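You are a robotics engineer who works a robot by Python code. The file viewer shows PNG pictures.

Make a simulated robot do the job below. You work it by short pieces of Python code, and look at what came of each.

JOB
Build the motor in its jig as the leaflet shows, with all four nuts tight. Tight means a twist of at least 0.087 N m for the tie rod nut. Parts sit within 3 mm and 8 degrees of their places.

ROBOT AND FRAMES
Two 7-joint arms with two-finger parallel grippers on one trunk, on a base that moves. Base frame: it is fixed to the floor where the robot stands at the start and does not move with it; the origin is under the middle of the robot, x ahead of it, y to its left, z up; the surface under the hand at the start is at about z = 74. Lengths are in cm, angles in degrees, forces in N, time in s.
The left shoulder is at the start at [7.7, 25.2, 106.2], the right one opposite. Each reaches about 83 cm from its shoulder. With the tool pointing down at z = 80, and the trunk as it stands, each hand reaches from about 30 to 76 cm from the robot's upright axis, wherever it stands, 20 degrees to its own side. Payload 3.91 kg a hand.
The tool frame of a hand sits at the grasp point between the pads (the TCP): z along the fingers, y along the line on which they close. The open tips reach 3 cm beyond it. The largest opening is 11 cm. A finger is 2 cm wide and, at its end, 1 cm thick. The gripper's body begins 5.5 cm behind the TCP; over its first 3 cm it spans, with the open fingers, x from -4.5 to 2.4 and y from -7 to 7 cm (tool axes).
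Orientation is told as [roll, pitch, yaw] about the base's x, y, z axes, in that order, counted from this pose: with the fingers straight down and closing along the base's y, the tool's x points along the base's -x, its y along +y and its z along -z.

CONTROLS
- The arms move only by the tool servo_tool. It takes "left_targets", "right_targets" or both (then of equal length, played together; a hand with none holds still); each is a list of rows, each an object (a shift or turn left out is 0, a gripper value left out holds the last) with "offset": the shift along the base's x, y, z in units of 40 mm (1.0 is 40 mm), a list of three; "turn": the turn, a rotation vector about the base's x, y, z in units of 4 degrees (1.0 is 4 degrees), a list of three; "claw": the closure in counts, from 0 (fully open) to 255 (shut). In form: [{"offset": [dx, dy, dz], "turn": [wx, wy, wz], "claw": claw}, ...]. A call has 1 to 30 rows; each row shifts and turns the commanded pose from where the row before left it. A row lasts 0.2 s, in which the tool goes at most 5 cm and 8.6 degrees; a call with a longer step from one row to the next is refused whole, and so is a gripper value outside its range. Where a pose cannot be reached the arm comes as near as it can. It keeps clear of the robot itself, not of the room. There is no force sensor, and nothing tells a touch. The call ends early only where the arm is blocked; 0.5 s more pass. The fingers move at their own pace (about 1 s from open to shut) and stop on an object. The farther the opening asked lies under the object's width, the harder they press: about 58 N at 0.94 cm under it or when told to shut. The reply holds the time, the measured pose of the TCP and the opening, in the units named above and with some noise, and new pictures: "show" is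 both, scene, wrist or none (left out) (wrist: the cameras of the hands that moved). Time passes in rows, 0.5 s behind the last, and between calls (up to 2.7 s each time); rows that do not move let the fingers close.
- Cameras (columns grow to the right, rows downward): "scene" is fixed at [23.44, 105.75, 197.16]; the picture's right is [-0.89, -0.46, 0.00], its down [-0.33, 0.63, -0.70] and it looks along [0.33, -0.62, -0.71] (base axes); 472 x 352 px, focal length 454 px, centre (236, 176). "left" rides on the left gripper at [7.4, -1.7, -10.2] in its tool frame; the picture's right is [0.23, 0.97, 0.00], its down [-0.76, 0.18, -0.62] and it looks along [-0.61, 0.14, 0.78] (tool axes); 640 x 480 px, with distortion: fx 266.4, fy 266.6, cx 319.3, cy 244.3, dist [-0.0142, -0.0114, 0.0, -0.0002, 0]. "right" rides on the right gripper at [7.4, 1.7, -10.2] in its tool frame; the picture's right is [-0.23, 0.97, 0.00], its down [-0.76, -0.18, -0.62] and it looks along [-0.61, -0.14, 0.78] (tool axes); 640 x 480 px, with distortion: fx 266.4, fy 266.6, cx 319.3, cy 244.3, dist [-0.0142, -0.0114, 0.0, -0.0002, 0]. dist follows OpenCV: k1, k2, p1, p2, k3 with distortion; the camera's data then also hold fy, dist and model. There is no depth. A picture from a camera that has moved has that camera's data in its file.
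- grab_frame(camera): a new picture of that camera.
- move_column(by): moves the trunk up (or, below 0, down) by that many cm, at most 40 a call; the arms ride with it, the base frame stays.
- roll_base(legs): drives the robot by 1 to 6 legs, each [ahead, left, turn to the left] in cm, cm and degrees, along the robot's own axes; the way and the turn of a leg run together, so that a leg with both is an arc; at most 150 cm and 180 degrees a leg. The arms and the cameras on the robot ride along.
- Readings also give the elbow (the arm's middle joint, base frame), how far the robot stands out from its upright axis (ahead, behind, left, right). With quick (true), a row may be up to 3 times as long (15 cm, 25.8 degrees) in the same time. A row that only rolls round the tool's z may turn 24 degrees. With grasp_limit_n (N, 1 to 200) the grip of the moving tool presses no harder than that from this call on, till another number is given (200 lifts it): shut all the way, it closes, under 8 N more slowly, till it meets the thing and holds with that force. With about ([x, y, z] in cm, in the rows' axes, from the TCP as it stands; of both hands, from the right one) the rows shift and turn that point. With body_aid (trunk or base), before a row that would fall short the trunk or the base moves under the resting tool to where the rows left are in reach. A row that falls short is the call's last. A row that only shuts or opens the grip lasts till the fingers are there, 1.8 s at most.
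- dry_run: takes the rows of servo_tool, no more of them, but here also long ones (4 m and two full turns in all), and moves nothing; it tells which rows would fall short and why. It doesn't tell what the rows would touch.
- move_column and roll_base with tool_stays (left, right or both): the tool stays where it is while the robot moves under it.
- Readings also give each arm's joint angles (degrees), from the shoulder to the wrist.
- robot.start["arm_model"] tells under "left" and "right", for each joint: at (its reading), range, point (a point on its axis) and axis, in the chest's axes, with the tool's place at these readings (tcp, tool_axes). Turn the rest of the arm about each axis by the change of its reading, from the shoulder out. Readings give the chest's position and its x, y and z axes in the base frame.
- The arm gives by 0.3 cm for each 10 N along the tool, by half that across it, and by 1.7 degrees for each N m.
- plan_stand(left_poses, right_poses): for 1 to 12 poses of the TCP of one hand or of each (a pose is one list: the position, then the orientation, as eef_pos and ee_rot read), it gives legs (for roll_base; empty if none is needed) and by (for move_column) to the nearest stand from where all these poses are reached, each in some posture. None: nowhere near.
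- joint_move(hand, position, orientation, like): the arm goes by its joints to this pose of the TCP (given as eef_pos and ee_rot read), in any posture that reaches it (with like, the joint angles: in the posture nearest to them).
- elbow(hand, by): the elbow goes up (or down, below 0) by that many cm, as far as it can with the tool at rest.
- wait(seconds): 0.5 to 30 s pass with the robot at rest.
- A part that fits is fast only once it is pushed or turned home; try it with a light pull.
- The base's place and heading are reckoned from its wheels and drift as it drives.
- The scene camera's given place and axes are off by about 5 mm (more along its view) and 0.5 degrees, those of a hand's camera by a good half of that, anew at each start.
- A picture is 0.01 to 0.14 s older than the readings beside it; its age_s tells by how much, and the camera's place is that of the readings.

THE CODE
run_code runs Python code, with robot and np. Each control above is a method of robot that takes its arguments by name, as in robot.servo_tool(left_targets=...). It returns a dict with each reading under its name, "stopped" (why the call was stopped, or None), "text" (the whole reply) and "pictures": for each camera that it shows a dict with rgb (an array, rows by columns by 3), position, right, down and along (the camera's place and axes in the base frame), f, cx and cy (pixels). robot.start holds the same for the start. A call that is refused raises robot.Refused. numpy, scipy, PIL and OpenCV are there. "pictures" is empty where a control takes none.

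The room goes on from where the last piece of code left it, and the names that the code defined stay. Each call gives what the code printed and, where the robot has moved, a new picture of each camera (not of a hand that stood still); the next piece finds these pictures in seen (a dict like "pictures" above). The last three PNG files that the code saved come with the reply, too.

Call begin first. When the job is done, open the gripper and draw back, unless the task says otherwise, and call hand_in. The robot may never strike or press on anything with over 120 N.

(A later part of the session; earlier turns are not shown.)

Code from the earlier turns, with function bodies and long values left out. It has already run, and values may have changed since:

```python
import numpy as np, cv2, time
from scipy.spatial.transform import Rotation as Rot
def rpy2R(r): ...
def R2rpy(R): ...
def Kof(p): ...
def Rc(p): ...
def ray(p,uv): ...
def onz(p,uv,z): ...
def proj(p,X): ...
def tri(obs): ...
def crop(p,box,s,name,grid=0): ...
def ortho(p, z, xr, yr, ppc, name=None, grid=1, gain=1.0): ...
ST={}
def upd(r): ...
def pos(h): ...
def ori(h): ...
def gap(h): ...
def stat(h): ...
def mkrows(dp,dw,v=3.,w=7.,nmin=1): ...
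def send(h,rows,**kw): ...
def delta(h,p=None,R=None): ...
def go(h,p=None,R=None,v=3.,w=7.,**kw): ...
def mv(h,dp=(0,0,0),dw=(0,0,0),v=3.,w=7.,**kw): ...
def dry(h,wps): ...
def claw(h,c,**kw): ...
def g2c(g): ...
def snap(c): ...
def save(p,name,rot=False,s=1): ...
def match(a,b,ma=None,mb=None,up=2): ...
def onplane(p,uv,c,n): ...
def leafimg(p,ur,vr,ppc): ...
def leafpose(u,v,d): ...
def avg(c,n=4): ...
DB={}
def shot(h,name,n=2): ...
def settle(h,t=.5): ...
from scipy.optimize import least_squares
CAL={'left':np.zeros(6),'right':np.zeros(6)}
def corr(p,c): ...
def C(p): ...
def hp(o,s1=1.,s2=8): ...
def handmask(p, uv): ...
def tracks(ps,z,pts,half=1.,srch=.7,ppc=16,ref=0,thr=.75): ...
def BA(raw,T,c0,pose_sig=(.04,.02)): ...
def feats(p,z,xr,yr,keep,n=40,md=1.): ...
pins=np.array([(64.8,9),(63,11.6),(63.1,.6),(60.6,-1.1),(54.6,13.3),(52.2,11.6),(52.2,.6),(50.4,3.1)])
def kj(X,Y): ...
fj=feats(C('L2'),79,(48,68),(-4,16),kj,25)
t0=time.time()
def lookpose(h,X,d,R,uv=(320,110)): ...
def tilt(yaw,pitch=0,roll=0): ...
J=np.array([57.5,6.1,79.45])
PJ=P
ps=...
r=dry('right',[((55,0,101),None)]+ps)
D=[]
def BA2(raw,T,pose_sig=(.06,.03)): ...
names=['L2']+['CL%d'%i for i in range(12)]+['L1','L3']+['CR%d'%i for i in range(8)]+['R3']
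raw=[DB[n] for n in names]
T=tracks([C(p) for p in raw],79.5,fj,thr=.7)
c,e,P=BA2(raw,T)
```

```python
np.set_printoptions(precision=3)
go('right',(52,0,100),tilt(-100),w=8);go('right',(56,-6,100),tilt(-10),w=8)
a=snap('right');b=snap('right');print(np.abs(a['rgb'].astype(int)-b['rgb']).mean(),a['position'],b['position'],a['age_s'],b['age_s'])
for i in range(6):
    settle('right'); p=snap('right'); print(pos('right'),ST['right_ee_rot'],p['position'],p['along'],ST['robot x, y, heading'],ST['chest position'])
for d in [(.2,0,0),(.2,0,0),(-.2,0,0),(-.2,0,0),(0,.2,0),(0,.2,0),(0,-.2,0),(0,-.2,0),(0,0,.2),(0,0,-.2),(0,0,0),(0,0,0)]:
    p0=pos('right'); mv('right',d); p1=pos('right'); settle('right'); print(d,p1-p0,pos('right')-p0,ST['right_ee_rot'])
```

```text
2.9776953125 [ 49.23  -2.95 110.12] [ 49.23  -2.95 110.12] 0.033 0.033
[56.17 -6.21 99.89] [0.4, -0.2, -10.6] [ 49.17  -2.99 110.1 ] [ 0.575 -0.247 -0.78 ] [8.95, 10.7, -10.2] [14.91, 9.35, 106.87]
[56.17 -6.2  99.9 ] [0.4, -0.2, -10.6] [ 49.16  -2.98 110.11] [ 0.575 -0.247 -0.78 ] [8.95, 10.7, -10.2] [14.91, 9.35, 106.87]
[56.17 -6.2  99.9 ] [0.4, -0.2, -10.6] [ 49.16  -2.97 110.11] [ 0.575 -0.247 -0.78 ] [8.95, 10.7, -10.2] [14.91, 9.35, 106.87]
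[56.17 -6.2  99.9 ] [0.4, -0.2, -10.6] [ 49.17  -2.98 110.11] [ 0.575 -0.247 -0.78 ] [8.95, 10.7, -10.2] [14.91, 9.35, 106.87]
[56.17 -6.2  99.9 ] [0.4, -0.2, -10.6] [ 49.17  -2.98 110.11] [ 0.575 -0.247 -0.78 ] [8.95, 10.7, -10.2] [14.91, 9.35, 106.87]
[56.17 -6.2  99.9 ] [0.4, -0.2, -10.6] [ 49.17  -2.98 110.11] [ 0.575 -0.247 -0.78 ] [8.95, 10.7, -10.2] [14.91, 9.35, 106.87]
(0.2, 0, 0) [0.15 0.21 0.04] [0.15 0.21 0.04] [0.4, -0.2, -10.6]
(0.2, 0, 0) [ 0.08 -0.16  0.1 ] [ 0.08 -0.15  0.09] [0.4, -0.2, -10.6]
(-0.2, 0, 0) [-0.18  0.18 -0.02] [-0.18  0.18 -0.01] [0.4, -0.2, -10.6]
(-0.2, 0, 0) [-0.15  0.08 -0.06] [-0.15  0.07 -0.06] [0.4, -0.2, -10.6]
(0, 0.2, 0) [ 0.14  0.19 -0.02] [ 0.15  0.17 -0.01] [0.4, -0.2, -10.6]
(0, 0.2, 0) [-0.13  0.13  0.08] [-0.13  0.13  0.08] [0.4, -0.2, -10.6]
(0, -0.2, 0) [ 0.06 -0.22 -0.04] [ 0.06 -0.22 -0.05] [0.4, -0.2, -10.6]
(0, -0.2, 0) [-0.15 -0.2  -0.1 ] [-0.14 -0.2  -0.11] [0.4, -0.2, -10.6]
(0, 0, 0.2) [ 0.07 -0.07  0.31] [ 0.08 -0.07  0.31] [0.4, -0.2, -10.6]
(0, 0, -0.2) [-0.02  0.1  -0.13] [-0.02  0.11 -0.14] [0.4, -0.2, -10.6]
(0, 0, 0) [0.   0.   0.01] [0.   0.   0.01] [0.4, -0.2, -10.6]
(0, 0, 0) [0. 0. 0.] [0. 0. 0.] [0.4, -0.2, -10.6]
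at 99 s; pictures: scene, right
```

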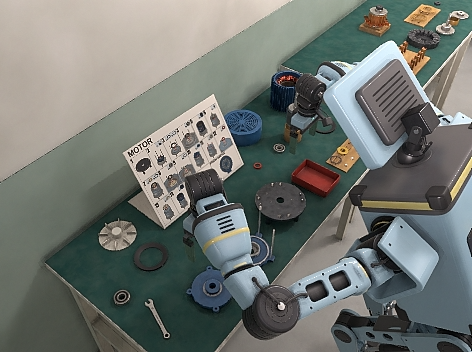

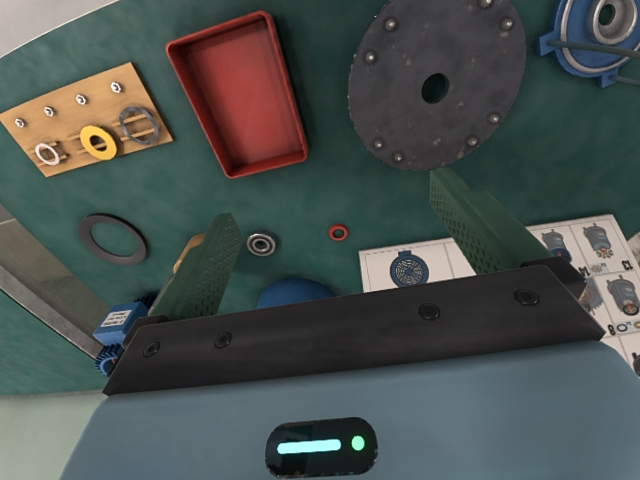

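```python
for n in ['CR%d'%i for i in range(8)]+['CL%d'%i for i in range(6)]:
    p=DB[n]; h=p['hand']; 
    Rt=p['R'].T@Rc(p); 
    print(n,p['R'].T@(p['position']-p['tcp']),Rot.from_matrix(Rt).as_euler('xyz',degrees=True))
PJ=P.copy()
def pnp(p,ref='L2',rotfix=None):
    # true pose of picture p from the jig marks
    T=tracks([C(ref),C(p),C(p)],79.45,fj,thr=.7)
    X=[];U=[]
    for x,ob in T:
        if ob[0][0]!=0: continue
        j=np.argmin(np.linalg.norm(PJ[:,:2]-x[:2],axis=1));X.append(PJ[j]);U.append(ob[1][1])
    X=np.array(X);U=np.array(U)
    return np.median(onz(C(p),U,79.45)-X,0),len(X)
go('right',(58,3,96))
cum=np.zeros(3)
for d in [(0,0,0),(.2,0,0),(.2,0,0),(-.2,0,0),(-.2,0,0),(0,.2,0),(0,.2,0),(0,-.2,0),(0,-.2,0),(.05,0,0),(.05,0,0),(.05,0,0)]:
    mv('right',d); cum+=d; p=shot('right','tmp'); e,n=pnp(p)
    if not cum.any() and d==(0,0,0): c0=p['position'].copy(); t0=pos('right')
    print(d,'tcp-cmd',pos('right')-t0-cum,'cam-cmd',p['position']-c0-cum,'true-cmd',(p['position']-e-c0-cum)[:2],n)
```

```text
CR0 [  7.321   1.786 -10.17 ] [-38.608  -0.093 103.28 ]
CR1 [  7.165   1.762 -10.197] [-38.476  -0.028 103.236]
CR2 [  7.486   1.852 -10.261] [-38.464   0.046 103.11 ]
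CR3 [  7.342   1.654 -10.197] [-38.426   0.046 103.009]
CR4 [  7.379   1.894 -10.341] [-38.637  -0.132 103.26 ]
CR5 [  7.432   1.66  -10.267] [-38.532   0.132 103.173]
CR6 [  7.39    1.795 -10.126] [-38.57   -0.086 103.117]
CR7 [  7.334   1.447 -10.079] [-38.579   0.008 103.158]
CL0 [  7.556  -1.515 -10.35 ] [-38.643   0.072  76.92 ]
CL1 [  7.472  -1.733 -10.34 ] [-38.602   0.016  76.941]
CL2 [  7.309  -1.709 -10.396] [-38.527   0.096  76.83 ]
CL3 [  7.378  -1.555 -10.462] [-38.481   0.015  76.87 ]
CL4 [  7.38   -1.837 -10.232] [-38.592   0.04   76.848]
CL5 [  7.302  -1.776 -10.247] [-38.382  -0.099  76.93 ]
(0, 0, 0) tcp-cmd [0. 0. 0.] cam-cmd [0. 0. 0.] true-cmd [-0.021  0.031] 24
(0.2, 0, 0) tcp-cmd [ 0.   -0.12 -0.03] cam-cmd [ 0.03 -0.1  -0.01] true-cmd [-0.054 -0.033] 24
(0.2, 0, 0) tcp-cmd [-0.03  0.06  0.11] cam-cmd [0.06 0.07 0.11] true-cmd [0.008 0.032] 24
(-0.2, 0, 0) tcp-cmd [-0.11  0.01  0.02] cam-cmd [ 0.04  0.16 -0.05] true-cmd [-0.009  0.025] 24
(-0.2, 0, 0) tcp-cmd [0.   0.11 0.07] cam-cmd [ 0.08  0.01 -0.07] true-cmd [0.078 0.044] 24
(0, 0.2, 0) tcp-cmd [-0.05  0.09  0.03] cam-cmd [-0.07  0.1  -0.08] true-cmd [0.032 0.065] 24
(0, 0.2, 0) tcp-cmd [-0.02  0.04  0.05] cam-cmd [0.08 0.09 0.04] true-cmd [0.053 0.051] 24
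(0, -0.2, 0) tcp-cmd [ 0.01 -0.09  0.12] cam-cmd [-0.02 -0.04  0.05] true-cmd [0.018 0.036] 24
(0, -0.2, 0) tcp-cmd [-0.12 -0.07  0.02] cam-cmd [ 0.01  0.02 -0.01] true-cmd [0.036 0.018] 24
(0.05, 0, 0) tcp-cmd [-0.17 -0.05  0.01] cam-cmd [-0.05  0.04 -0.01] true-cmd [-0.019  0.027] 24
(0.05, 0, 0) tcp-cmd [-0.07  0.01  0.02] cam-cmd [ 0.01  0.1  -0.02] true-cmd [0.002 0.082] 24
(0.05, 0, 0) tcp-cmd [-0.1   0.02  0.01] cam-cmd [-0.    0.08 -0.09] true-cmd [0.003 0.028] 24
at 106 s; pictures: scene, right
```

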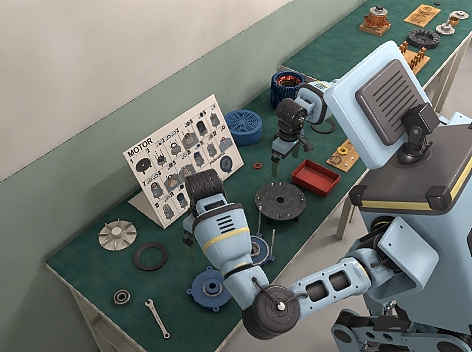

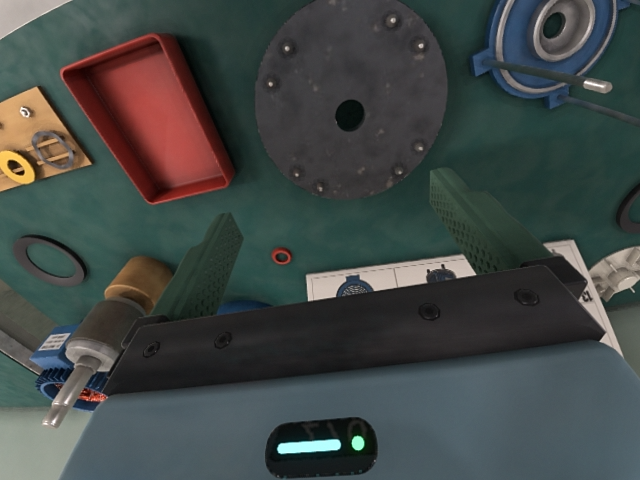

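```python
lib4=r'''
CAM={'left':np.array([7.38,-1.71,-10.24]),'right':np.array([7.38,1.71,-10.24])}
RM={'left':Rot.from_euler('xyz',[-38.54,0,76.86],degrees=True).as_matrix(),'right':Rot.from_euler('xyz',[-38.54,0,103.14],degrees=True).as_matrix()}
EST={}   # hand -> [p,R,var_p,var_r] : dead-reckoned pose, filtered with the readings
def rpos(h): return np.array(ST[h+'_eef_pos'],float)
def rori(h): return rpy2R(ST[h+'_ee_rot'])
def pos(h): return EST[h][0].copy()
def ori(h): return EST[h][1].copy()
def reset(h): EST[h]=[rpos(h),rori(h),.07**2,.08**2]
def fuse(h,p,R):
    E=EST[h]; k=E[2]/(E[2]+.07**2); E[0]=E[0]+k*(p-E[0]); E[2]*=1-k
    k=E[3]/(E[3]+.08**2); E[1]=Rot.from_rotvec(k*Rot.from_matrix(R@E[1].T).as_rotvec()).as_matrix()@E[1]; E[3]*=1-k
def campose(h):
    p=robot.grab_frame(camera=h)['pictures'][h]; U,_,V=np.linalg.svd(Rc(p)); R=U@V@RM[h].T
    return np.array(p['position'])-R@CAM[h],R
def err(h): return rpos(h)-pos(h)
def erot(h): return Rot.from_matrix(rori(h)@ori(h).T).as_rotvec(degrees=True)
def stat(h): print(h,'est',pos(h).round(2),R2rpy(ori(h)).round(1),'err',err(h).round(2),erot(h).round(1),'gap',gap(h),'j',np.array(ST[h+'_joint angles']).round(0),'t',ST['t'])
def integ(h,rows):
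    E=EST[h]; L=0;A=0
    for r in rows:
        d=4*np.array(r.get('offset',[0,0,0]),float); w=4*np.array(r.get('turn',[0,0,0]),float)
        E[0]=E[0]+d; E[1]=Rot.from_rotvec(w,degrees=True).as_matrix()@E[1]; L+=np.linalg.norm(d);A+=np.linalg.norm(w)
    E[2]+=min(.06,.004+.004*L+.0004*A)**2; E[3]+=min(.2,.005+.006*L+.003*A)**2
    return L+A>0
def send(h,rows,free=True,**kw):
    r=None
    for i in range(0,len(rows),30):
        rs=rows[i:i+30]
        r=upd(robot.servo_tool(**{h+'_targets':rs},**kw))
        moved=integ(h,rs)
        if r.get('stopped'): print(r['text'][:400]); reset(h); raise RuntimeError('stopped')
        if free and moved:
            if np.linalg.norm(err(h))>.45 or np.linalg.norm(erot(h))>1.2: print('big error',err(h),erot(h))
            fuse(h,rpos(h),rori(h))
    return r
def jig(h,n=4,a=.03):
    for i in range(n):
        send(h,[dict(offset=[0,0,(a if i%2==0 else -a)/4])]); fuse(h,*campose(h))
def shot(h,name,n=3,j=0,raw=False):
    if j: jig(h,j)
    p=avg(h,n)
    if not raw:
        p['position']=pos(h)+ori(h)@CAM[h]; p['right'],p['down'],p['along']=(ori(h)@RM[h]).T
    p['tcp']=pos(h); p['R']=ori(h); p['hand']=h; p['gap']=gap(h); DB[name]=p; return C(p)
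'''
open('lib4.py','w').write(lib4); exec(lib4)
np.set_printoptions(precision=2)
reset('left');reset('right')
# left hand hangs pointing down above the jig; right camera looks at it from the side
go('right',(50,-22,106),tilt(30))
go('left',(58,22,104),tilt(-10)); stat('left')
P,R=lookpose('right',(58,20,111),36,tilt(80,-72),uv=(320,120)); print(P,R2rpy(R))
dry('right',[(P,R)])
```

```text
left est [ 58.13  22.11 104.09] [ -0.   -0.1 -10.1] err [0.08 0.07 0.05] [-0. -0. -0.] gap 11.01 j [ 146.   44.  -90.  108.  -68.  100. -115.] t 110.7
[ 53.86  -3.47 117.68] [  0. -72.  80.]
right hand would fall short: row 1 (row 1: joint 6, 7 at its end (1 is at the shoulder); short by 6.7 cm and 26.0 degrees; another posture of the arm reaches the last pose; with body_aid the robot looks for a place from which the rows are in reach)
at 111 s; pictures: scene, right, left
```

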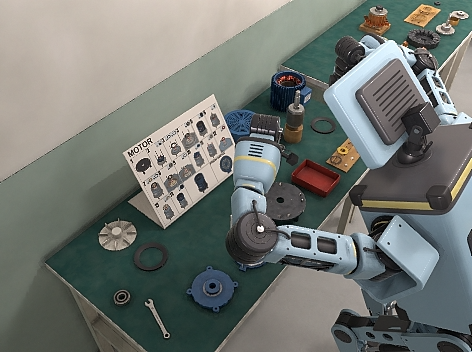

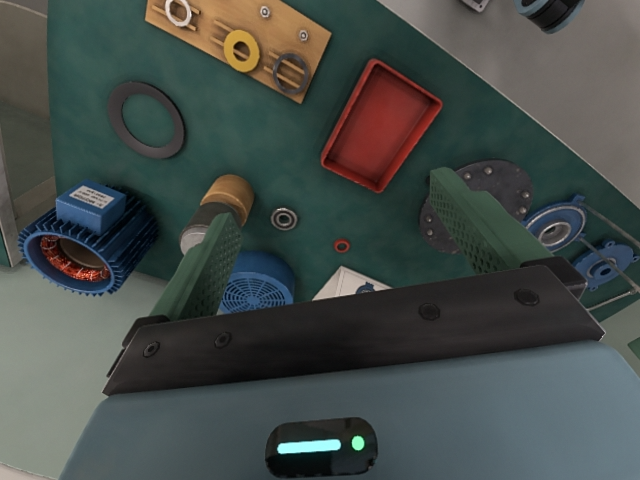

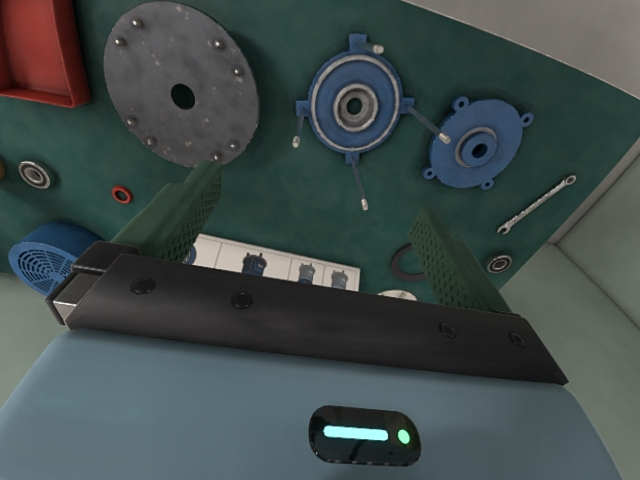

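```python
P,R=lookpose('right',(58,22,110),34,tilt(15,0,85),uv=(320,120)); print(P,R2rpy(R))
r=dry('right',[((50,-20,110),tilt(-10)),(P,R)])
if 'every row' in r['text']:
    go('right',(50,-20,110),tilt(-10));go('right',P,R); stat('right'); p=shot('right','G0')
    save(p['rgb'][:280,100:560],'a.png',s=2.5)
```

```text
[ 63.35  -0.07 111.9 ] [85.  0. 15.]
every row is in reach
right est [ 63.37  -0.05 111.91] [85.2  0.2 15. ] err [0.01 0.01 0.01] [ 0.  0. -0.] gap 11.0 j [ 115.   21.  -61.   67.  -28.   77. -157.] t 115.5
at 115 s; pictures: scene, right, a.png
```

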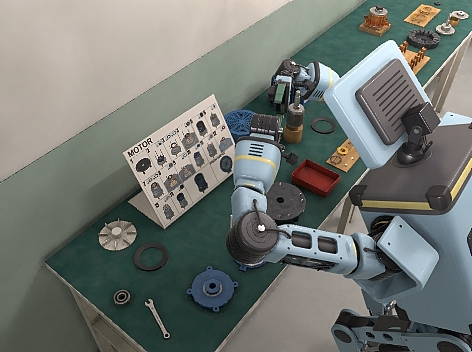

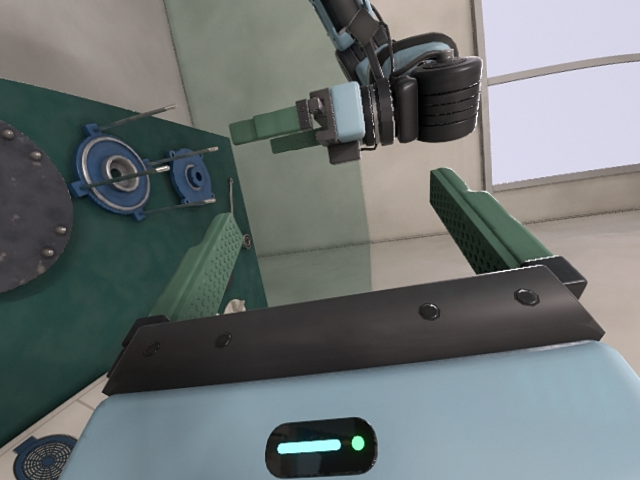

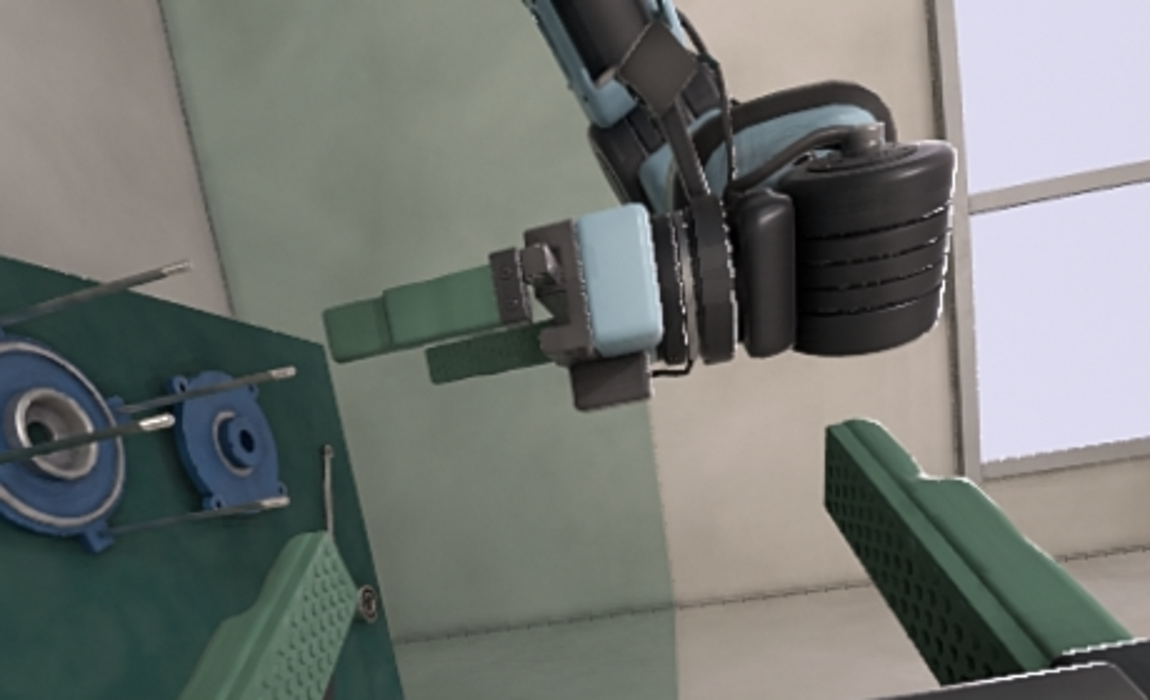

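```python
def planeimg(p,O,a,b,ar,br,ppc,grid=1):
    # picture of the plane O+u*a+v*b ; u to the right, v downward
    us=ar[0]+(np.arange(int((ar[1]-ar[0])*ppc))+.5)/ppc; vs=br[0]+(np.arange(int((br[1]-br[0])*ppc))+.5)/ppc
    V,U=np.meshgrid(vs,us,indexing='ij')
    P=np.array(O)+U[...,None]*np.array(a)+V[...,None]*np.array(b)
    uv=proj(p,P.reshape(-1,3)).reshape(U.shape+(2,)).astype('f4')
    o=cv2.remap(p['rgb'],uv[...,0],uv[...,1],cv2.INTER_CUBIC)
    if grid:
        for u in np.arange(np.ceil(ar[0]/grid)*grid,ar[1],grid):
            X=int((u-ar[0])*ppc); cv2.putText(o,'%g'%u,(X-6,12),0,.38,(255,255,0),1)
            for v in np.arange(np.ceil(br[0]/grid)*grid,br[1],grid): cv2.circle(o,(X,int((v-br[0])*ppc)),1,(255,0,0) if u*v==0 else (255,255,0),-1)
        for v in np.arange(np.ceil(br[0]/grid)*grid,br[1],grid): cv2.putText(o,'%g'%v,(2,int((v-br[0])*ppc)+4),0,.38,(255,255,0),1)
    return o
mv('right',(0,5,0))
ims=[]
cp=pos('right')+ori('right')@CAM['right']; d=pos('left')-cp; az=np.degrees(np.arctan2(d[1],d[0])); print(cp,az)
for i,(yaw,g) in enumerate([(az-90,4),(az,4),(az+180,4)]):
    if i==2: go('left',None,tilt(az+90),w=8)
    go('left',None,tilt(yaw),w=8); claw('left',g2c(g)); settle('left'); stat('left')
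    p=shot('right','G%d'%(i+1)); R=ori('left'); DB['G%d'%(i+1)]['other']=(pos('left'),R)
    ims.append(planeimg(p,pos('left'),R[:,0] if i==0 else R[:,1],R[:,2],(-9,11) if i==0 else (-9,9),(-21,5),28))
save(np.hstack(ims),'a.png')
```

```text
[ 58.8   -6.7  114.43] 91.32210360774982
left est [ 58.16  22.08 104.1 ] [-0.1 -0.1  1.4] err [ 0.05 -0.05  0.02] [0.1 0.1 0.2] gap 4.0 j [ 148.   44.  -92.  108.  -68.   99. -103.] t 118.4
left est [ 58.08  22.08 104.11] [-0.   0.1 91.7] err [-0.11 -0.    0.02] [ 0.1 -0.1 -0.4] gap 4.0 j [ 154.   44. -100.  108.  -64.   95.  -15.] t 121.9
left est [ 58.01  22.11 104.11] [ -0.2  -0.2 -88.8] err [-0.02  0.    0.01] [-0.  -0.1 -0.2] gap 4.0 j [ 156.   44. -102.  108.  -64.   94.  164.] t 128.3
at 128 s; pictures: scene, right, left, a.png
```

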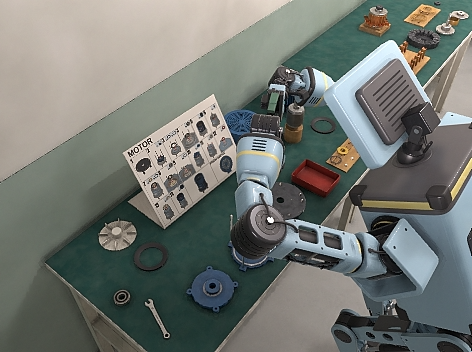

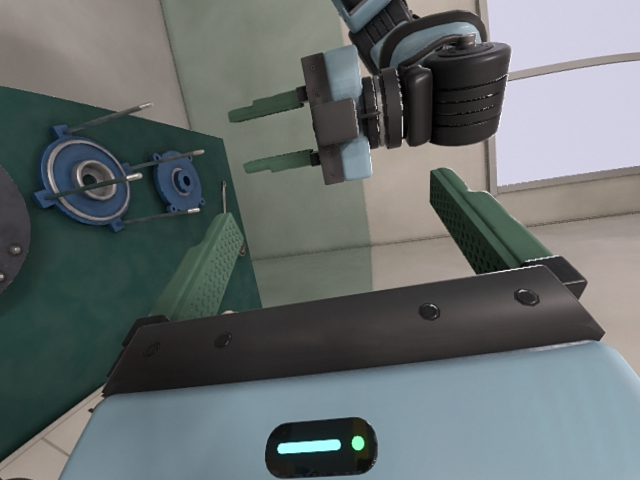

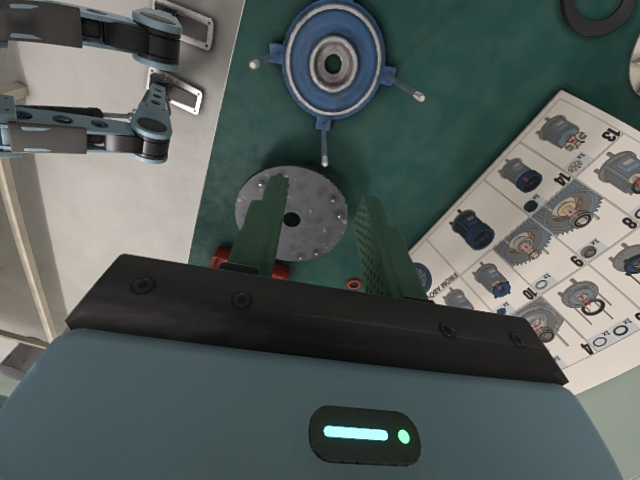

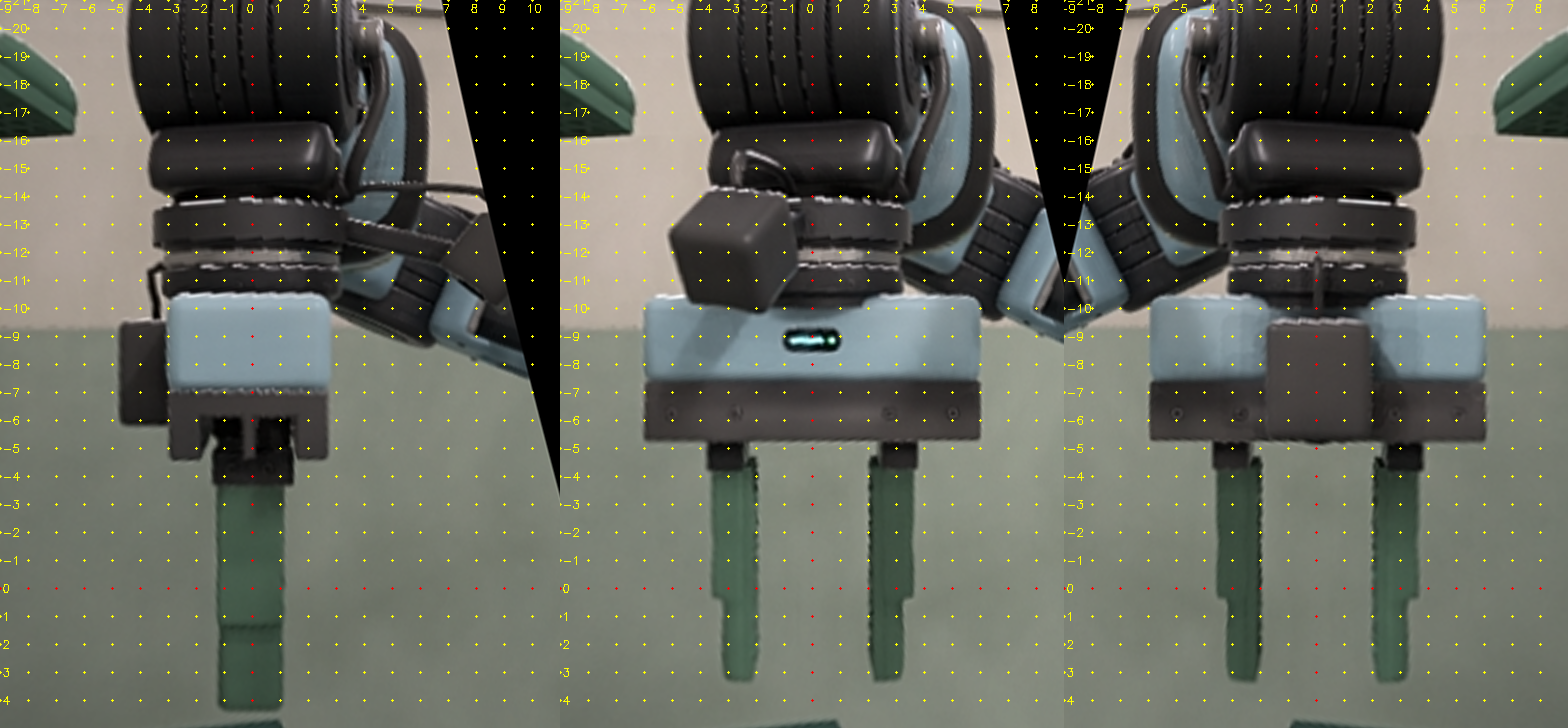

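```python
lib5=r'''
def yawof(h):
    R=ori(h); return np.degrees(np.arctan2(R[0,1]*-1,R[1,1]))
def spin(h,deg,w=20,**kw):
    n=int(np.ceil(abs(deg)/w)); ax=-ori(h)[:,2]
    return send(h,[dict(turn=list(map(float,ax*deg/n/4))) for i in range(n)],**kw)
def j7(h): return ST[h+'_joint angles'][6]
def cpts(c,r,n=90,a0=0,a1=360):
    t=np.radians(np.linspace(a0,a1,n,endpoint=False)); return np.c_[c[0]+r*np.cos(t),c[1]+r*np.sin(t),np.full(n,c[2])]
def overlay(p,box,s,curves=(),pts=(),name=None,gain=1.,rot=False):
    c=crop(p,box,s,None); c=np.clip(c*float(gain),0,255).astype('u1').copy()
    cols=[(255,255,0),(255,0,0),(0,255,255),(255,0,255),(0,255,0),(255,128,0)]
    for i,X in enumerate(curves):
        for u in proj(p,X):
            u=(u-np.array([int(box[0]),int(box[1])])+.5)*s
            if np.abs(u).max()<9999: cv2.circle(c,(int(u[0]),int(u[1])),1,cols[i%6],-1)
    for X in pts:
        u=(proj(p,X)-np.array([int(box[0]),int(box[1])])+.5)*s; cv2.drawMarker(c,(int(u[0]),int(u[1])),(255,0,0),cv2.MARKER_CROSS,9,1)
    if rot: c=np.ascontiguousarray(c[::-1,::-1])
    if name: save(c,name)
    return c
def around(p,X,rad,size=520,curves=(),pts=(),gain=1.,rot=True):
    u=proj(p,X); k=rad*p['f']/((np.array(X)-p['position'])@p['along']); k=int(max(k,8))
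    box=(int(u[0])-k,int(u[1])-k,int(u[0])+k,int(u[1])+k)
    c=overlay(p,box,size/(2*k),curves,pts,gain=gain,rot=rot)
    return cv2.resize(c,(size,size))
def tile(ims,n=3,name='a.png'):
    ims=list(ims); H=max(i.shape[0] for i in ims);W=max(i.shape[1] for i in ims)
    ims=[np.pad(i,((0,H-i.shape[0]),(0,W-i.shape[1]),(0,0))) for i in ims]
    n=min(n,len(ims))
    while len(ims)%n: ims.append(np.zeros_like(ims[0]))
    save(np.vstack([np.hstack(ims[i:i+n]) for i in range(0,len(ims),n)]),name)
def sample(im,uv): return cv2.remap(im,uv[...,0].astype('f4'),uv[...,1].astype('f4'),cv2.INTER_CUBIC,borderMode=cv2.BORDER_REPLICATE)
FE={'gray':lambda a:a.mean(-1),'blue':lambda a:a[...,2]-a[...,1]*.8-a[...,0]*.2,'red':lambda a:a[...,0]-a[...,1],'ngreen':lambda a:(a[...,0]-a[...,1])/(a.sum(-1)+30)*300,'yellow':lambda a:a[...,0]-a[...,2],'nblue':lambda a:(a[...,2]-a[...,0])/(a.sum(-1)+30)*300}
def edges(p,c,r,w,fe,sign,arc=None,mask=True,n=120,thr=.35):
    # sign +1: feature rises outward
    t=np.radians(np.linspace(0,360,n,endpoint=False))
    if arc is not None:
        d=p['position']-np.array(c); a=np.arctan2(d[1],d[0]); dd=np.abs((np.degrees(t-a)+180)%360-180)
        t=t[(dd>=arc[0])&(dd<=arc[1])]
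    rs=np.linspace(r-w,r+w,41)
    P=np.stack([c[0]+rs[None]*np.cos(t)[:,None],c[1]+rs[None]*np.sin(t)[:,None],np.full((len(t),41),c[2])],-1)
    uv=proj(p,P.reshape(-1,3)).reshape(len(t),41,2)
    g=sample(cv2.GaussianBlur(FE[fe](p['rgb'].astype('f4')),(0,0),.6),uv)
    d=np.gradient(cv2.GaussianBlur(g,(9,1),1.5),axis=1); d=d*sign if sign else np.abs(d)
    k=d.argmax(1); m=d.max(1); ok=(k>1)&(k<39)&(uv[:,20,0]>3)&(uv[:,20,0]<636)&(uv[:,20,1]>3)
    if mask is True: ok&=handmask(p,uv[:,20])
    elif callable(mask): ok&=mask(uv[:,20])
    if not ok.any(): return np.zeros((0,2))
    ok&=m>thr*np.percentile(m[ok],80)
    return uv[np.arange(len(t)),k][ok]
def fitcirc(ps,c,r,w=.3,fe='gray',sign=0,arc=None,fixz=False,fixr=False,it=3,mask=True,quiet=False,thr=.35):
    x=np.r_[c,r].astype(float); fr=np.array([True,True,not fixz,not fixr])
    for i in range(it):
        E=[edges(p,x[:3],x[3],w if i==0 else max(w*.6,.12),fe,sign,arc,mask,thr=thr) for p in ps]
        def f(y):
            z=x.copy();z[fr]=y
            return np.concatenate([np.linalg.norm(onz(p,e,z[2])[:,:2]-z[:2],axis=1)-z[3] for p,e in zip(ps,E) if len(e)>1])
        s=least_squares(f,x[fr],loss='cauchy',f_scale=.03); x[fr]=s.x
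    if not quiet: print('circle',x.round(3),'n',[len(e) for e in E],'mad',np.median(np.abs(s.fun)).round(3))
    return x
'''
open('lib5.py','w').write(lib5); exec(lib5)
go('right',(52,-18,110),tilt(0,0,20)); go('right',(50,-22,106),tilt(-10))
spin('left',-100); claw('left',0)
SA=np.array([58.2,26.8,76])
shn=[]
for i,(yaw,d) in enumerate([(130,0),(40,0),(-50,0)]):
    spin('left',(yaw-yawof('left')+180)%360-180)
    go('left',(SA[0]+3*np.cos(np.radians(yaw))*0,SA[1],95),tilt(yaw)); stat('left')
    p=shot('left','SA%d'%i,j=2); shn.append(around(p,SA,10))
tile(shn)
```

```text
left est [58.3  26.83 95.01] [  0.1   0.  130.1] err [0.13 0.03 0.01] [-0.1  0.1  0.1] gap 10.98 j [134.  54. -90. 116. -79.  96.  23.] t 137.6
left est [58.21 26.82 94.99] [ 0.1  0.1 40. ] err [ 0.03  0.05 -0.02] [0.1 0.2 0.1] gap 10.98 j [131.  54. -85. 117. -80.  98. -67.] t 140.5
left est [58.24 26.81 95.  ] [ -0.    0.  -49.9] err [0.14 0.02 0.  ] [0.  0.1 0.1] gap 10.98 j [ 126.   54.  -80.  116.  -82.  100. -156.] t 143.2
at 144 s; pictures: scene, right, left, a.png
```

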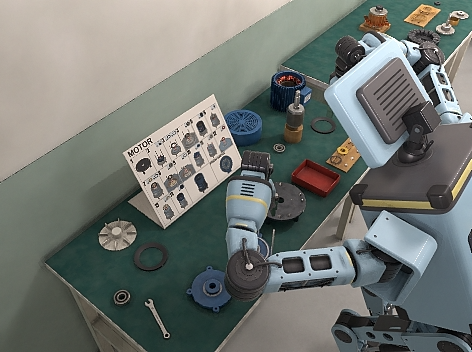

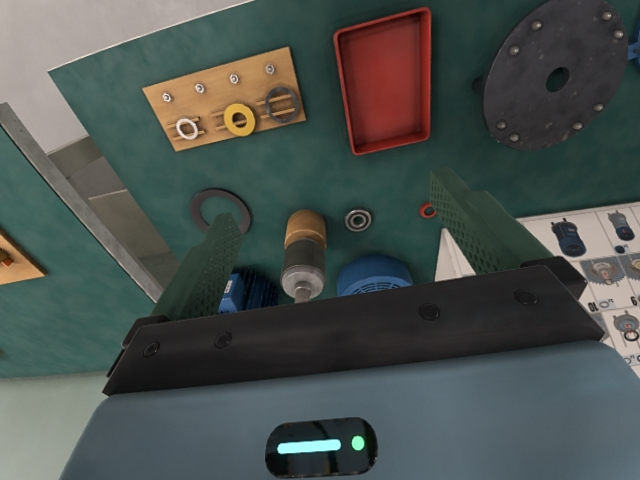

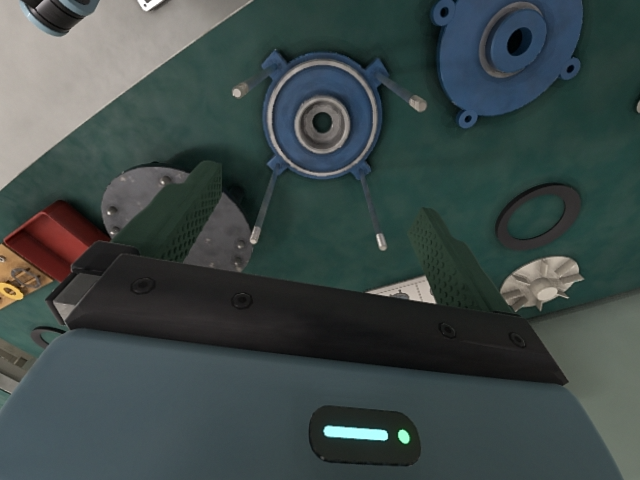

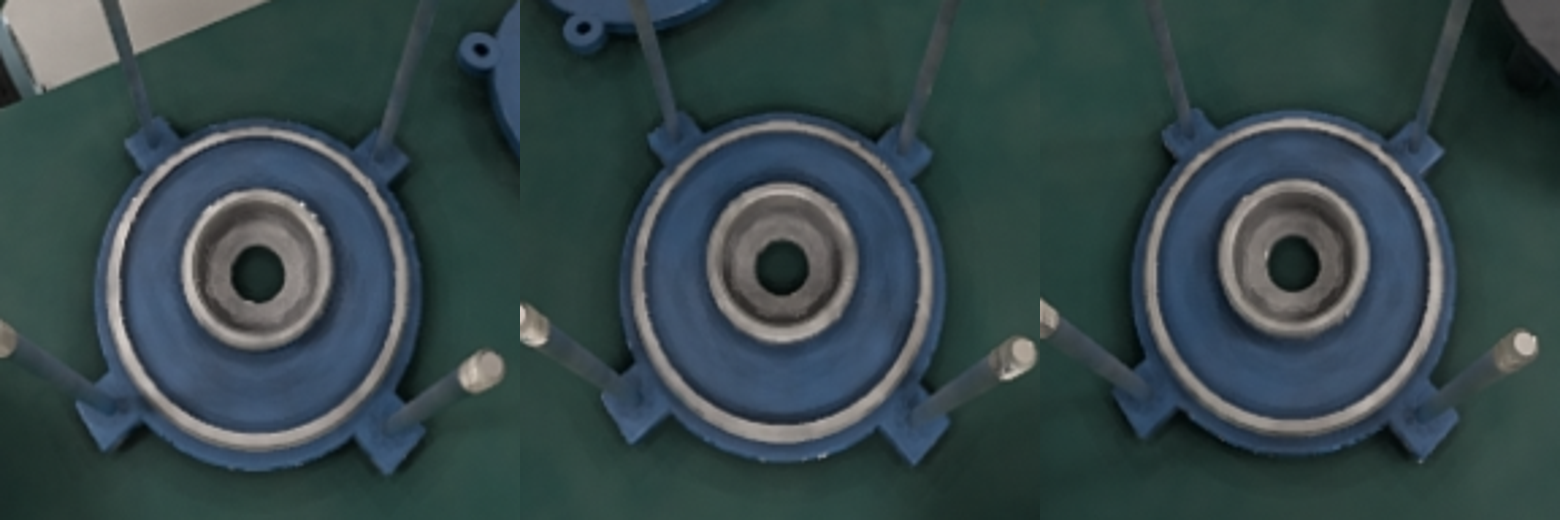

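```python
ps=[C(n) for n in['SA0','SA1','SA2','L2','L4','CR7']]
for z in (76,77,78):
    pass
boss=fitcirc(ps,(58.2,26.8,77),2.6,.5,'yellow',-1,arc=(100,180))
spig=fitcirc(ps,(58.2,26.8,75.5),5.7,.4,'yellow',-1,arc=(100,180))
spig2=fitcirc(ps,(58.2,26.8,75.5),5.2,.35,'yellow',1,arc=(0,80))
outer=fitcirc(ps,(58.2,26.8,75),6.3,.4,'blue',-1,arc=(100,180))
hole=fitcirc(ps[:3],(58.2,26.8,75),1.0,.35,'gray',1,arc=(0,90))
tile([around(p,SA,9,curves=[cpts(x[:3],x[3],40) for x in(boss,spig,spig2,outer,hole)],gain=1.3) for p in ps])
ft=feats(C('L2'),74,(60,80),(-20,22),lambda X,Y:(np.hypot(X-57.5,Y-6.1)>17)&(X<76)&(X>66)&(Y>-8),30,1.5)
ps=[C(n) for n in ['L2','L1','L3','CL3','CL6','CR0','CR1','SA2','CL10','CL11']]
T=tracks(ps,74,ft,half=1.5,thr=.6)
print([round(tri([(ps[i],uv) for i,uv in ob])[0][2],2) for X,ob in T])
```

```text
circle [58.44 26.86 76.14  2.83] n [53, 53, 54, 54, 53, 39] mad 0.051
circle [58.38 26.77 75.59  5.68] n [54, 53, 53, 49, 53, 36] mad 0.067
circle [58.44 26.82 75.49  5.37] n [53, 53, 54, 52, 51, 34] mad 0.058
circle [58.4  26.77 75.37  6.18] n [42, 43, 42, 37, 46, 29] mad 0.068
circle [58.4  26.73 74.45  1.1 ] n [60, 60, 60] mad 0.033
[np.float64(74.18), np.float64(74.21), np.float64(74.01), np.float64(73.99), np.float64(73.88), np.float64(74.0), np.float64(74.05), np.float64(74.02), np.float64(73.98), np.float64(74.07), np.float64(74.07), np.float64(74.11), np.float64(74.02), np.float64(73.96), np.float64(73.85), np.float64(74.02), np.float64(73.85), np.float64(73.89), np.float64(73.91), np.float64(73.98), np.float64(74.01), np.float64(74.08), np.float64(74.08), np.float64(74.05), np.float64(74.02), np.float64(73.99), np.float64(73.97), np.float64(74.18)]
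at 144 s; pictures: a.png
```

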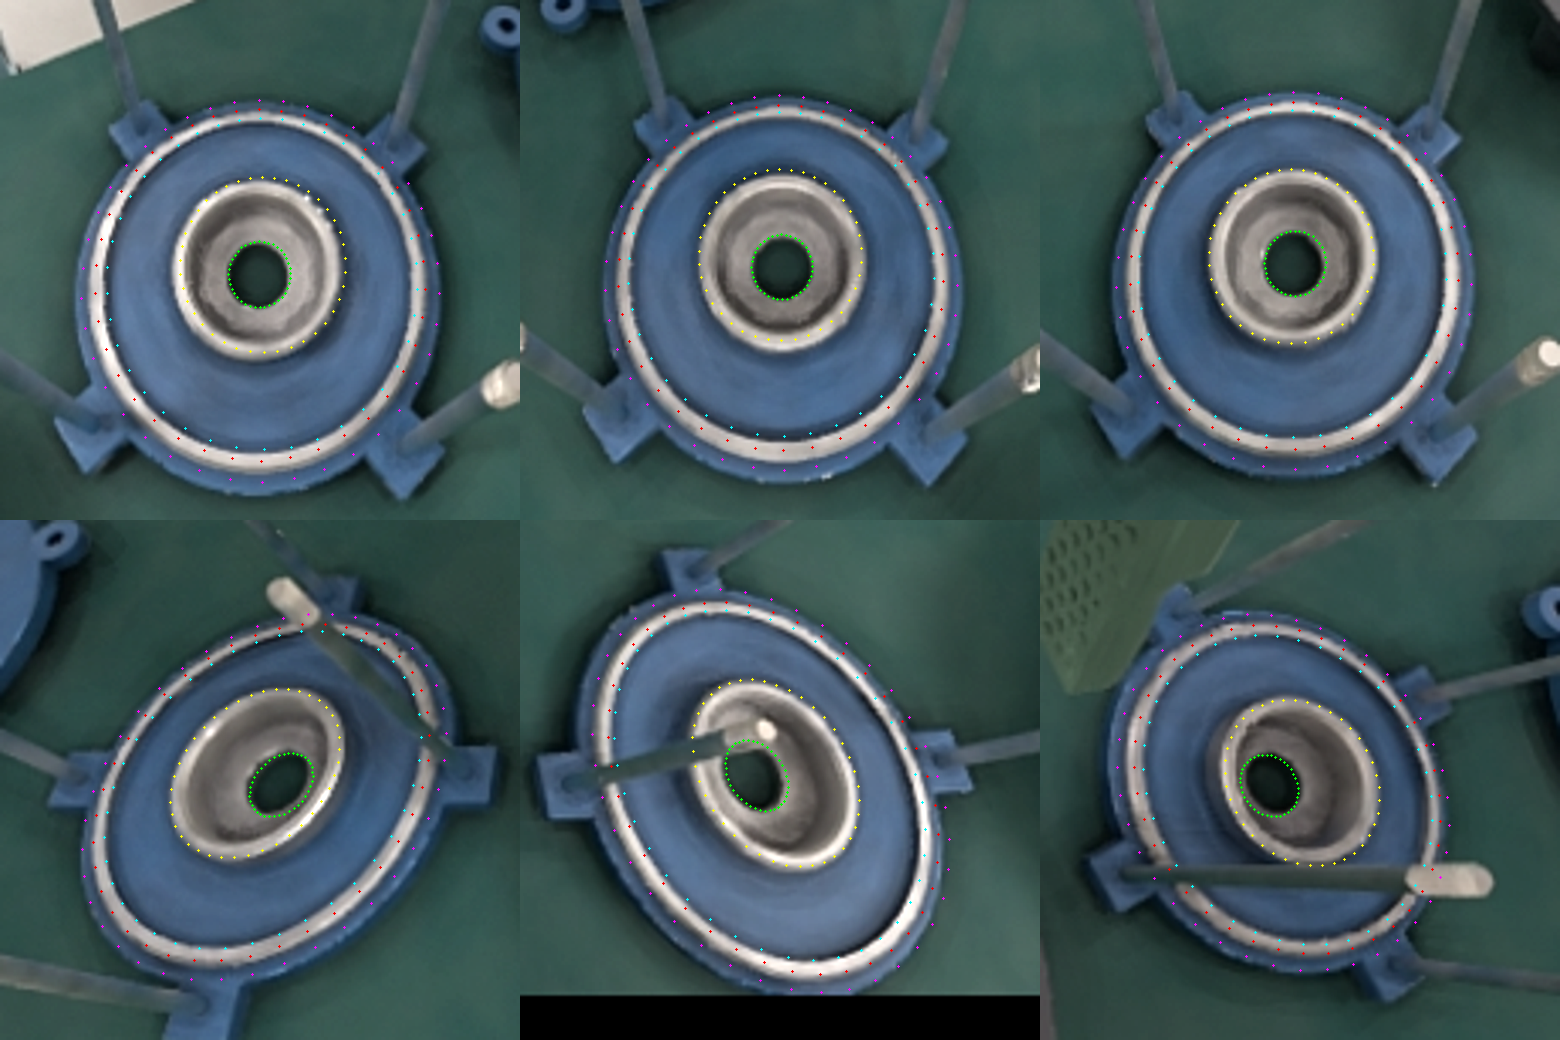

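```python
jn=['L2','CL0','CL2','CL3','CL4','CL5','CL6','CR0','CR1','CR4','CR6']
ps=[C(n) for n in jn]
jh=fitcirc(ps,(57.5,6.1,79.45),1.35,.3,'gray',1,fixz=True,arc=(0,90))
jo=fitcirc(ps,(57.5,6.1,79.45),8.8,.4,'ngreen',-1,fixz=True,arc=(90,180))
om=np.mean([ortho(p,79.9,(47.5,67.5),(-3.9,16.1),40,grid=0).astype('f4') for p in ps],0)
g=om.mean(-1); PIN=[]
for a,b in pins:
    i=int((67.5-a)*40);j=int((16.1-b)*40); w=g[i-22:i+23,j-22:j+23]; w=np.clip(w-np.percentile(w,85),0,None); ii,jj=np.mgrid[-22:23,-22:23]
    PIN.append((67.5-(i+.5+(w*ii).sum()/w.sum())/40,16.1-(j+.5+(w*jj).sum()/w.sum())/40))
PIN=np.array(PIN); d=PIN-jh[:2]; an=np.degrees(np.arctan2(d[:,1],d[:,0])); print(PIN.mean(0),np.linalg.norm(d,axis=1),an,an.reshape(4,2).mean(1)%90, np.linalg.norm(PIN[::2]-PIN[1::2],axis=1))
osh=np.mean([ortho(C(n),74.9,(48.4,68.4),(16.8,36.8),40,grid=0).astype('f4') for n in['SA0','SA1','SA2']],0)
tile([np.clip(om*1.6,0,255).astype('u1'),np.clip(osh*1.4,0,255).astype('u1')])
```

```text
circle [57.48  5.95 79.45  1.38] n [60, 60, 60, 60, 60, 60, 60, 60, 60, 60, 60] mad 0.044
circle [57.5   5.97 79.45  8.8 ] n [57, 60, 54, 60, 60, 48, 54, 60, 60, 60, 60] mad 0.051
[57.47  5.92] [7.61 7.57 7.62 7.62 7.58 7.6  7.62 7.63] [  22.81   45.37  -44.44  -66.82  113.34  135.79 -134.55 -156.79] [34.09 34.37 34.56 34.33] [2.97 2.96 2.96 2.94]
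at 144 s; pictures: a.png
```

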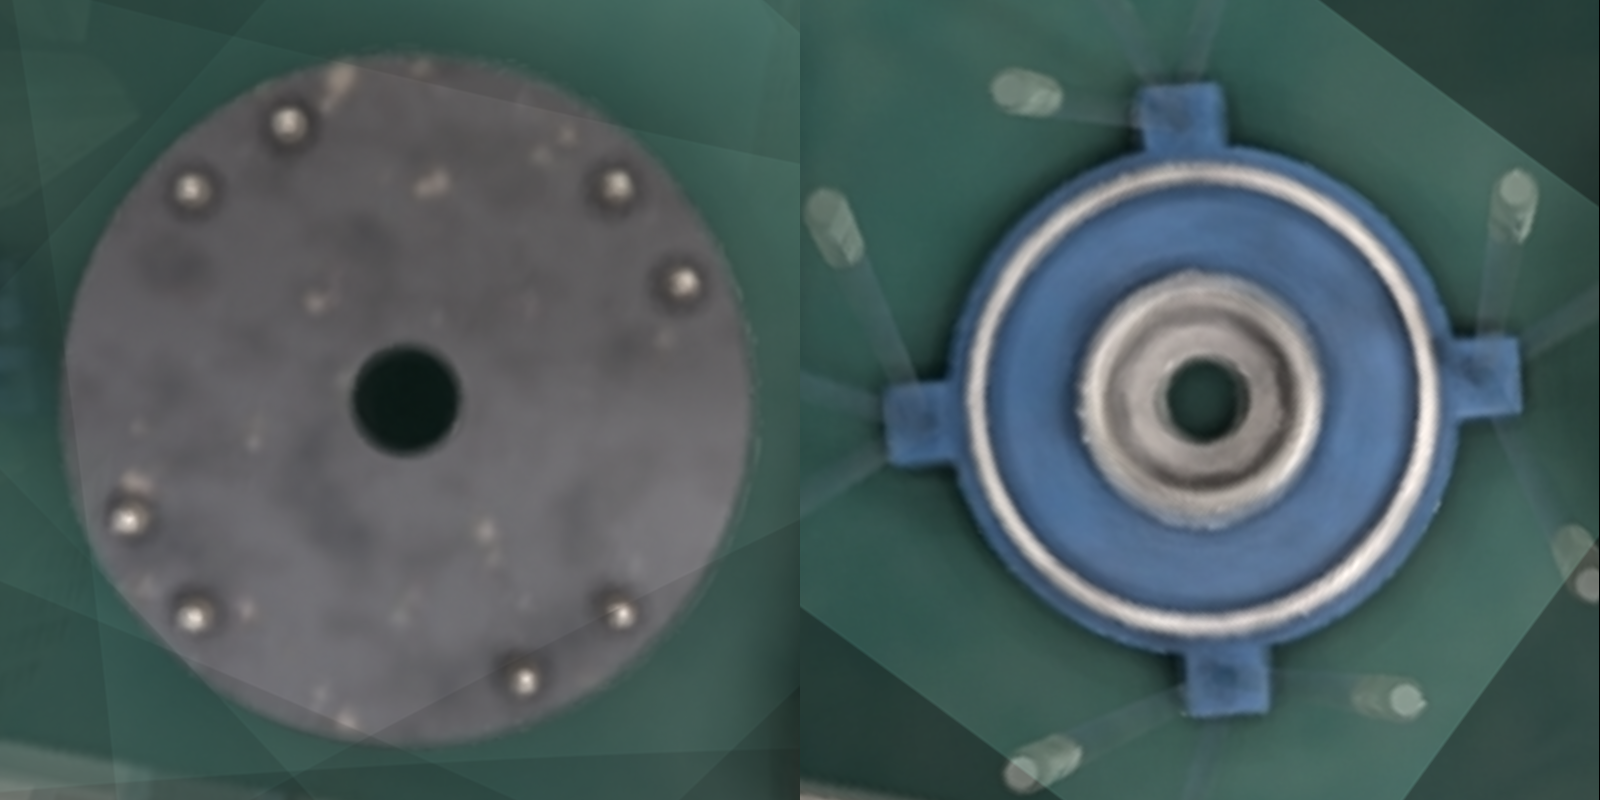

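```python
JC=np.array([57.48,5.95,79.45]); JY=34.35
def pol(r,a,z,c=None):
    c=JC if c is None else c
    return np.array([c[0]+r*np.cos(np.radians(a)),c[1]+r*np.sin(np.radians(a)),z])
legs=[cpts(pol(6.3,a,74),.8,14) for a in (169.35,289.35,49.35)]
shot('right','R4')
tile([around(C(n),JC-[0,0,3],13,curves=legs,gain=2.2) for n in['R1','R4','L4','SA2','CL10','CR2']])
```

```text
at 144 s; pictures: a.png
```

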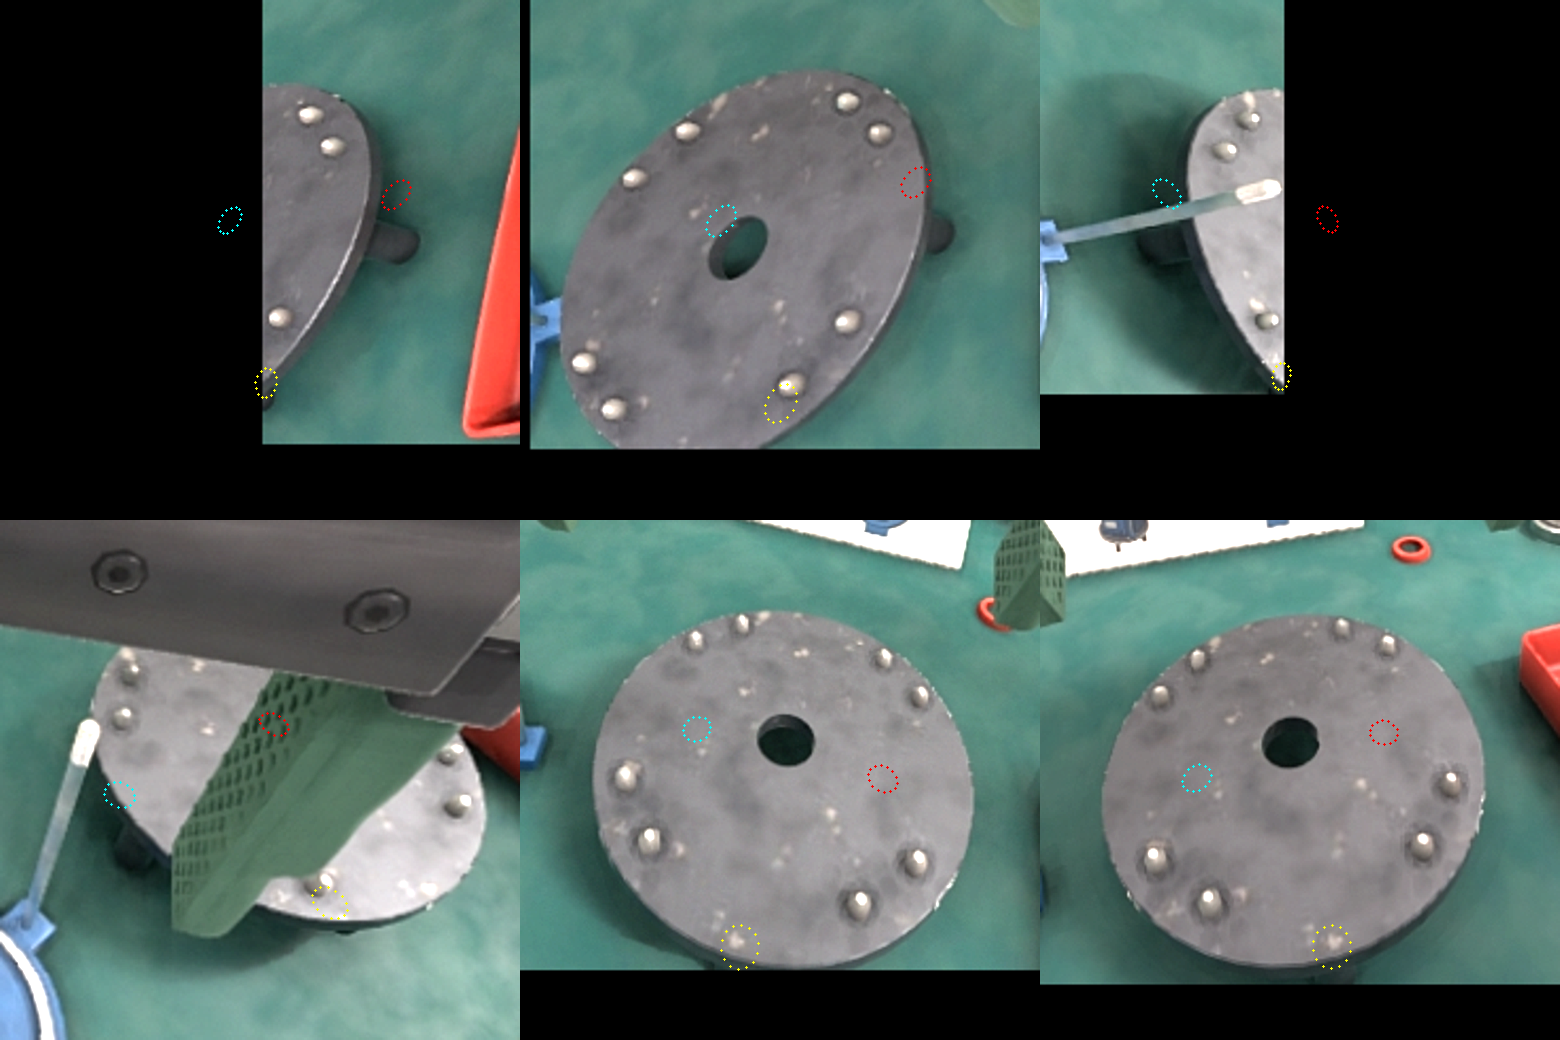

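```python
lib6=r'''
def down(h,z,step=1.,lim=.25,v=1.5,quiet=False):
    # descend to z in steps; stop when the arm is held back by more than lim
    while pos(h)[2]>z+1e-3:
        d=min(step,pos(h)[2]-z); send(h,mkrows((0,0,-d),(0,0,0),v),free=False)
        e=(err(h)+campose(h)[0]-pos(h))/2
        if not quiet: print('z %.2f'%pos(h)[2],e.round(2),erot(h).round(1))
        if e[2]>lim or np.linalg.norm(e[:2])>lim+.05: print('CONTACT',pos(h),e); return False
    return True
def setgap(h,g,**kw): return claw(h,g2c(g),**kw)
def grip(h,F,c=255):
    claw(h,c,grasp_limit_n=F); settle(h); print('grip gap',gap(h)); return gap(h)
'''
open('lib6.py','w').write(lib6); exec(lib6)
SAc=np.array([58.4,26.76])
setgap('left',7.4)
go('left',(*SAc,94),tilt(-40.4)); jig('left'); go('left',(*SAc,94),tilt(-40.4)); stat('left')
down('left',80,step=3.5)
p=shot('left','tmp')
```

```text
left est [58.4  26.77 93.99] [ -0.   -0.  -40.4] err [-0.01  0.08 -0.12] [-0.5  0.1 -0. ] gap 7.4 j [ 125.   54.  -81.  117.  -84.   99. -147.] t 147.9
z 90.49 [ 0.02  0.04 -0.11] [-0.4  0.1 -0. ]
z 86.99 [ 0.01  0.01 -0.09] [-0.4 -0.  -0. ]
z 83.49 [ 0.01  0.12 -0.08] [-0.4  0.  -0.1]
z 80.00 [-0.08  0.11 -0.  ] [-0.4  0.  -0.1]
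at 152 s; pictures: scene, left
```

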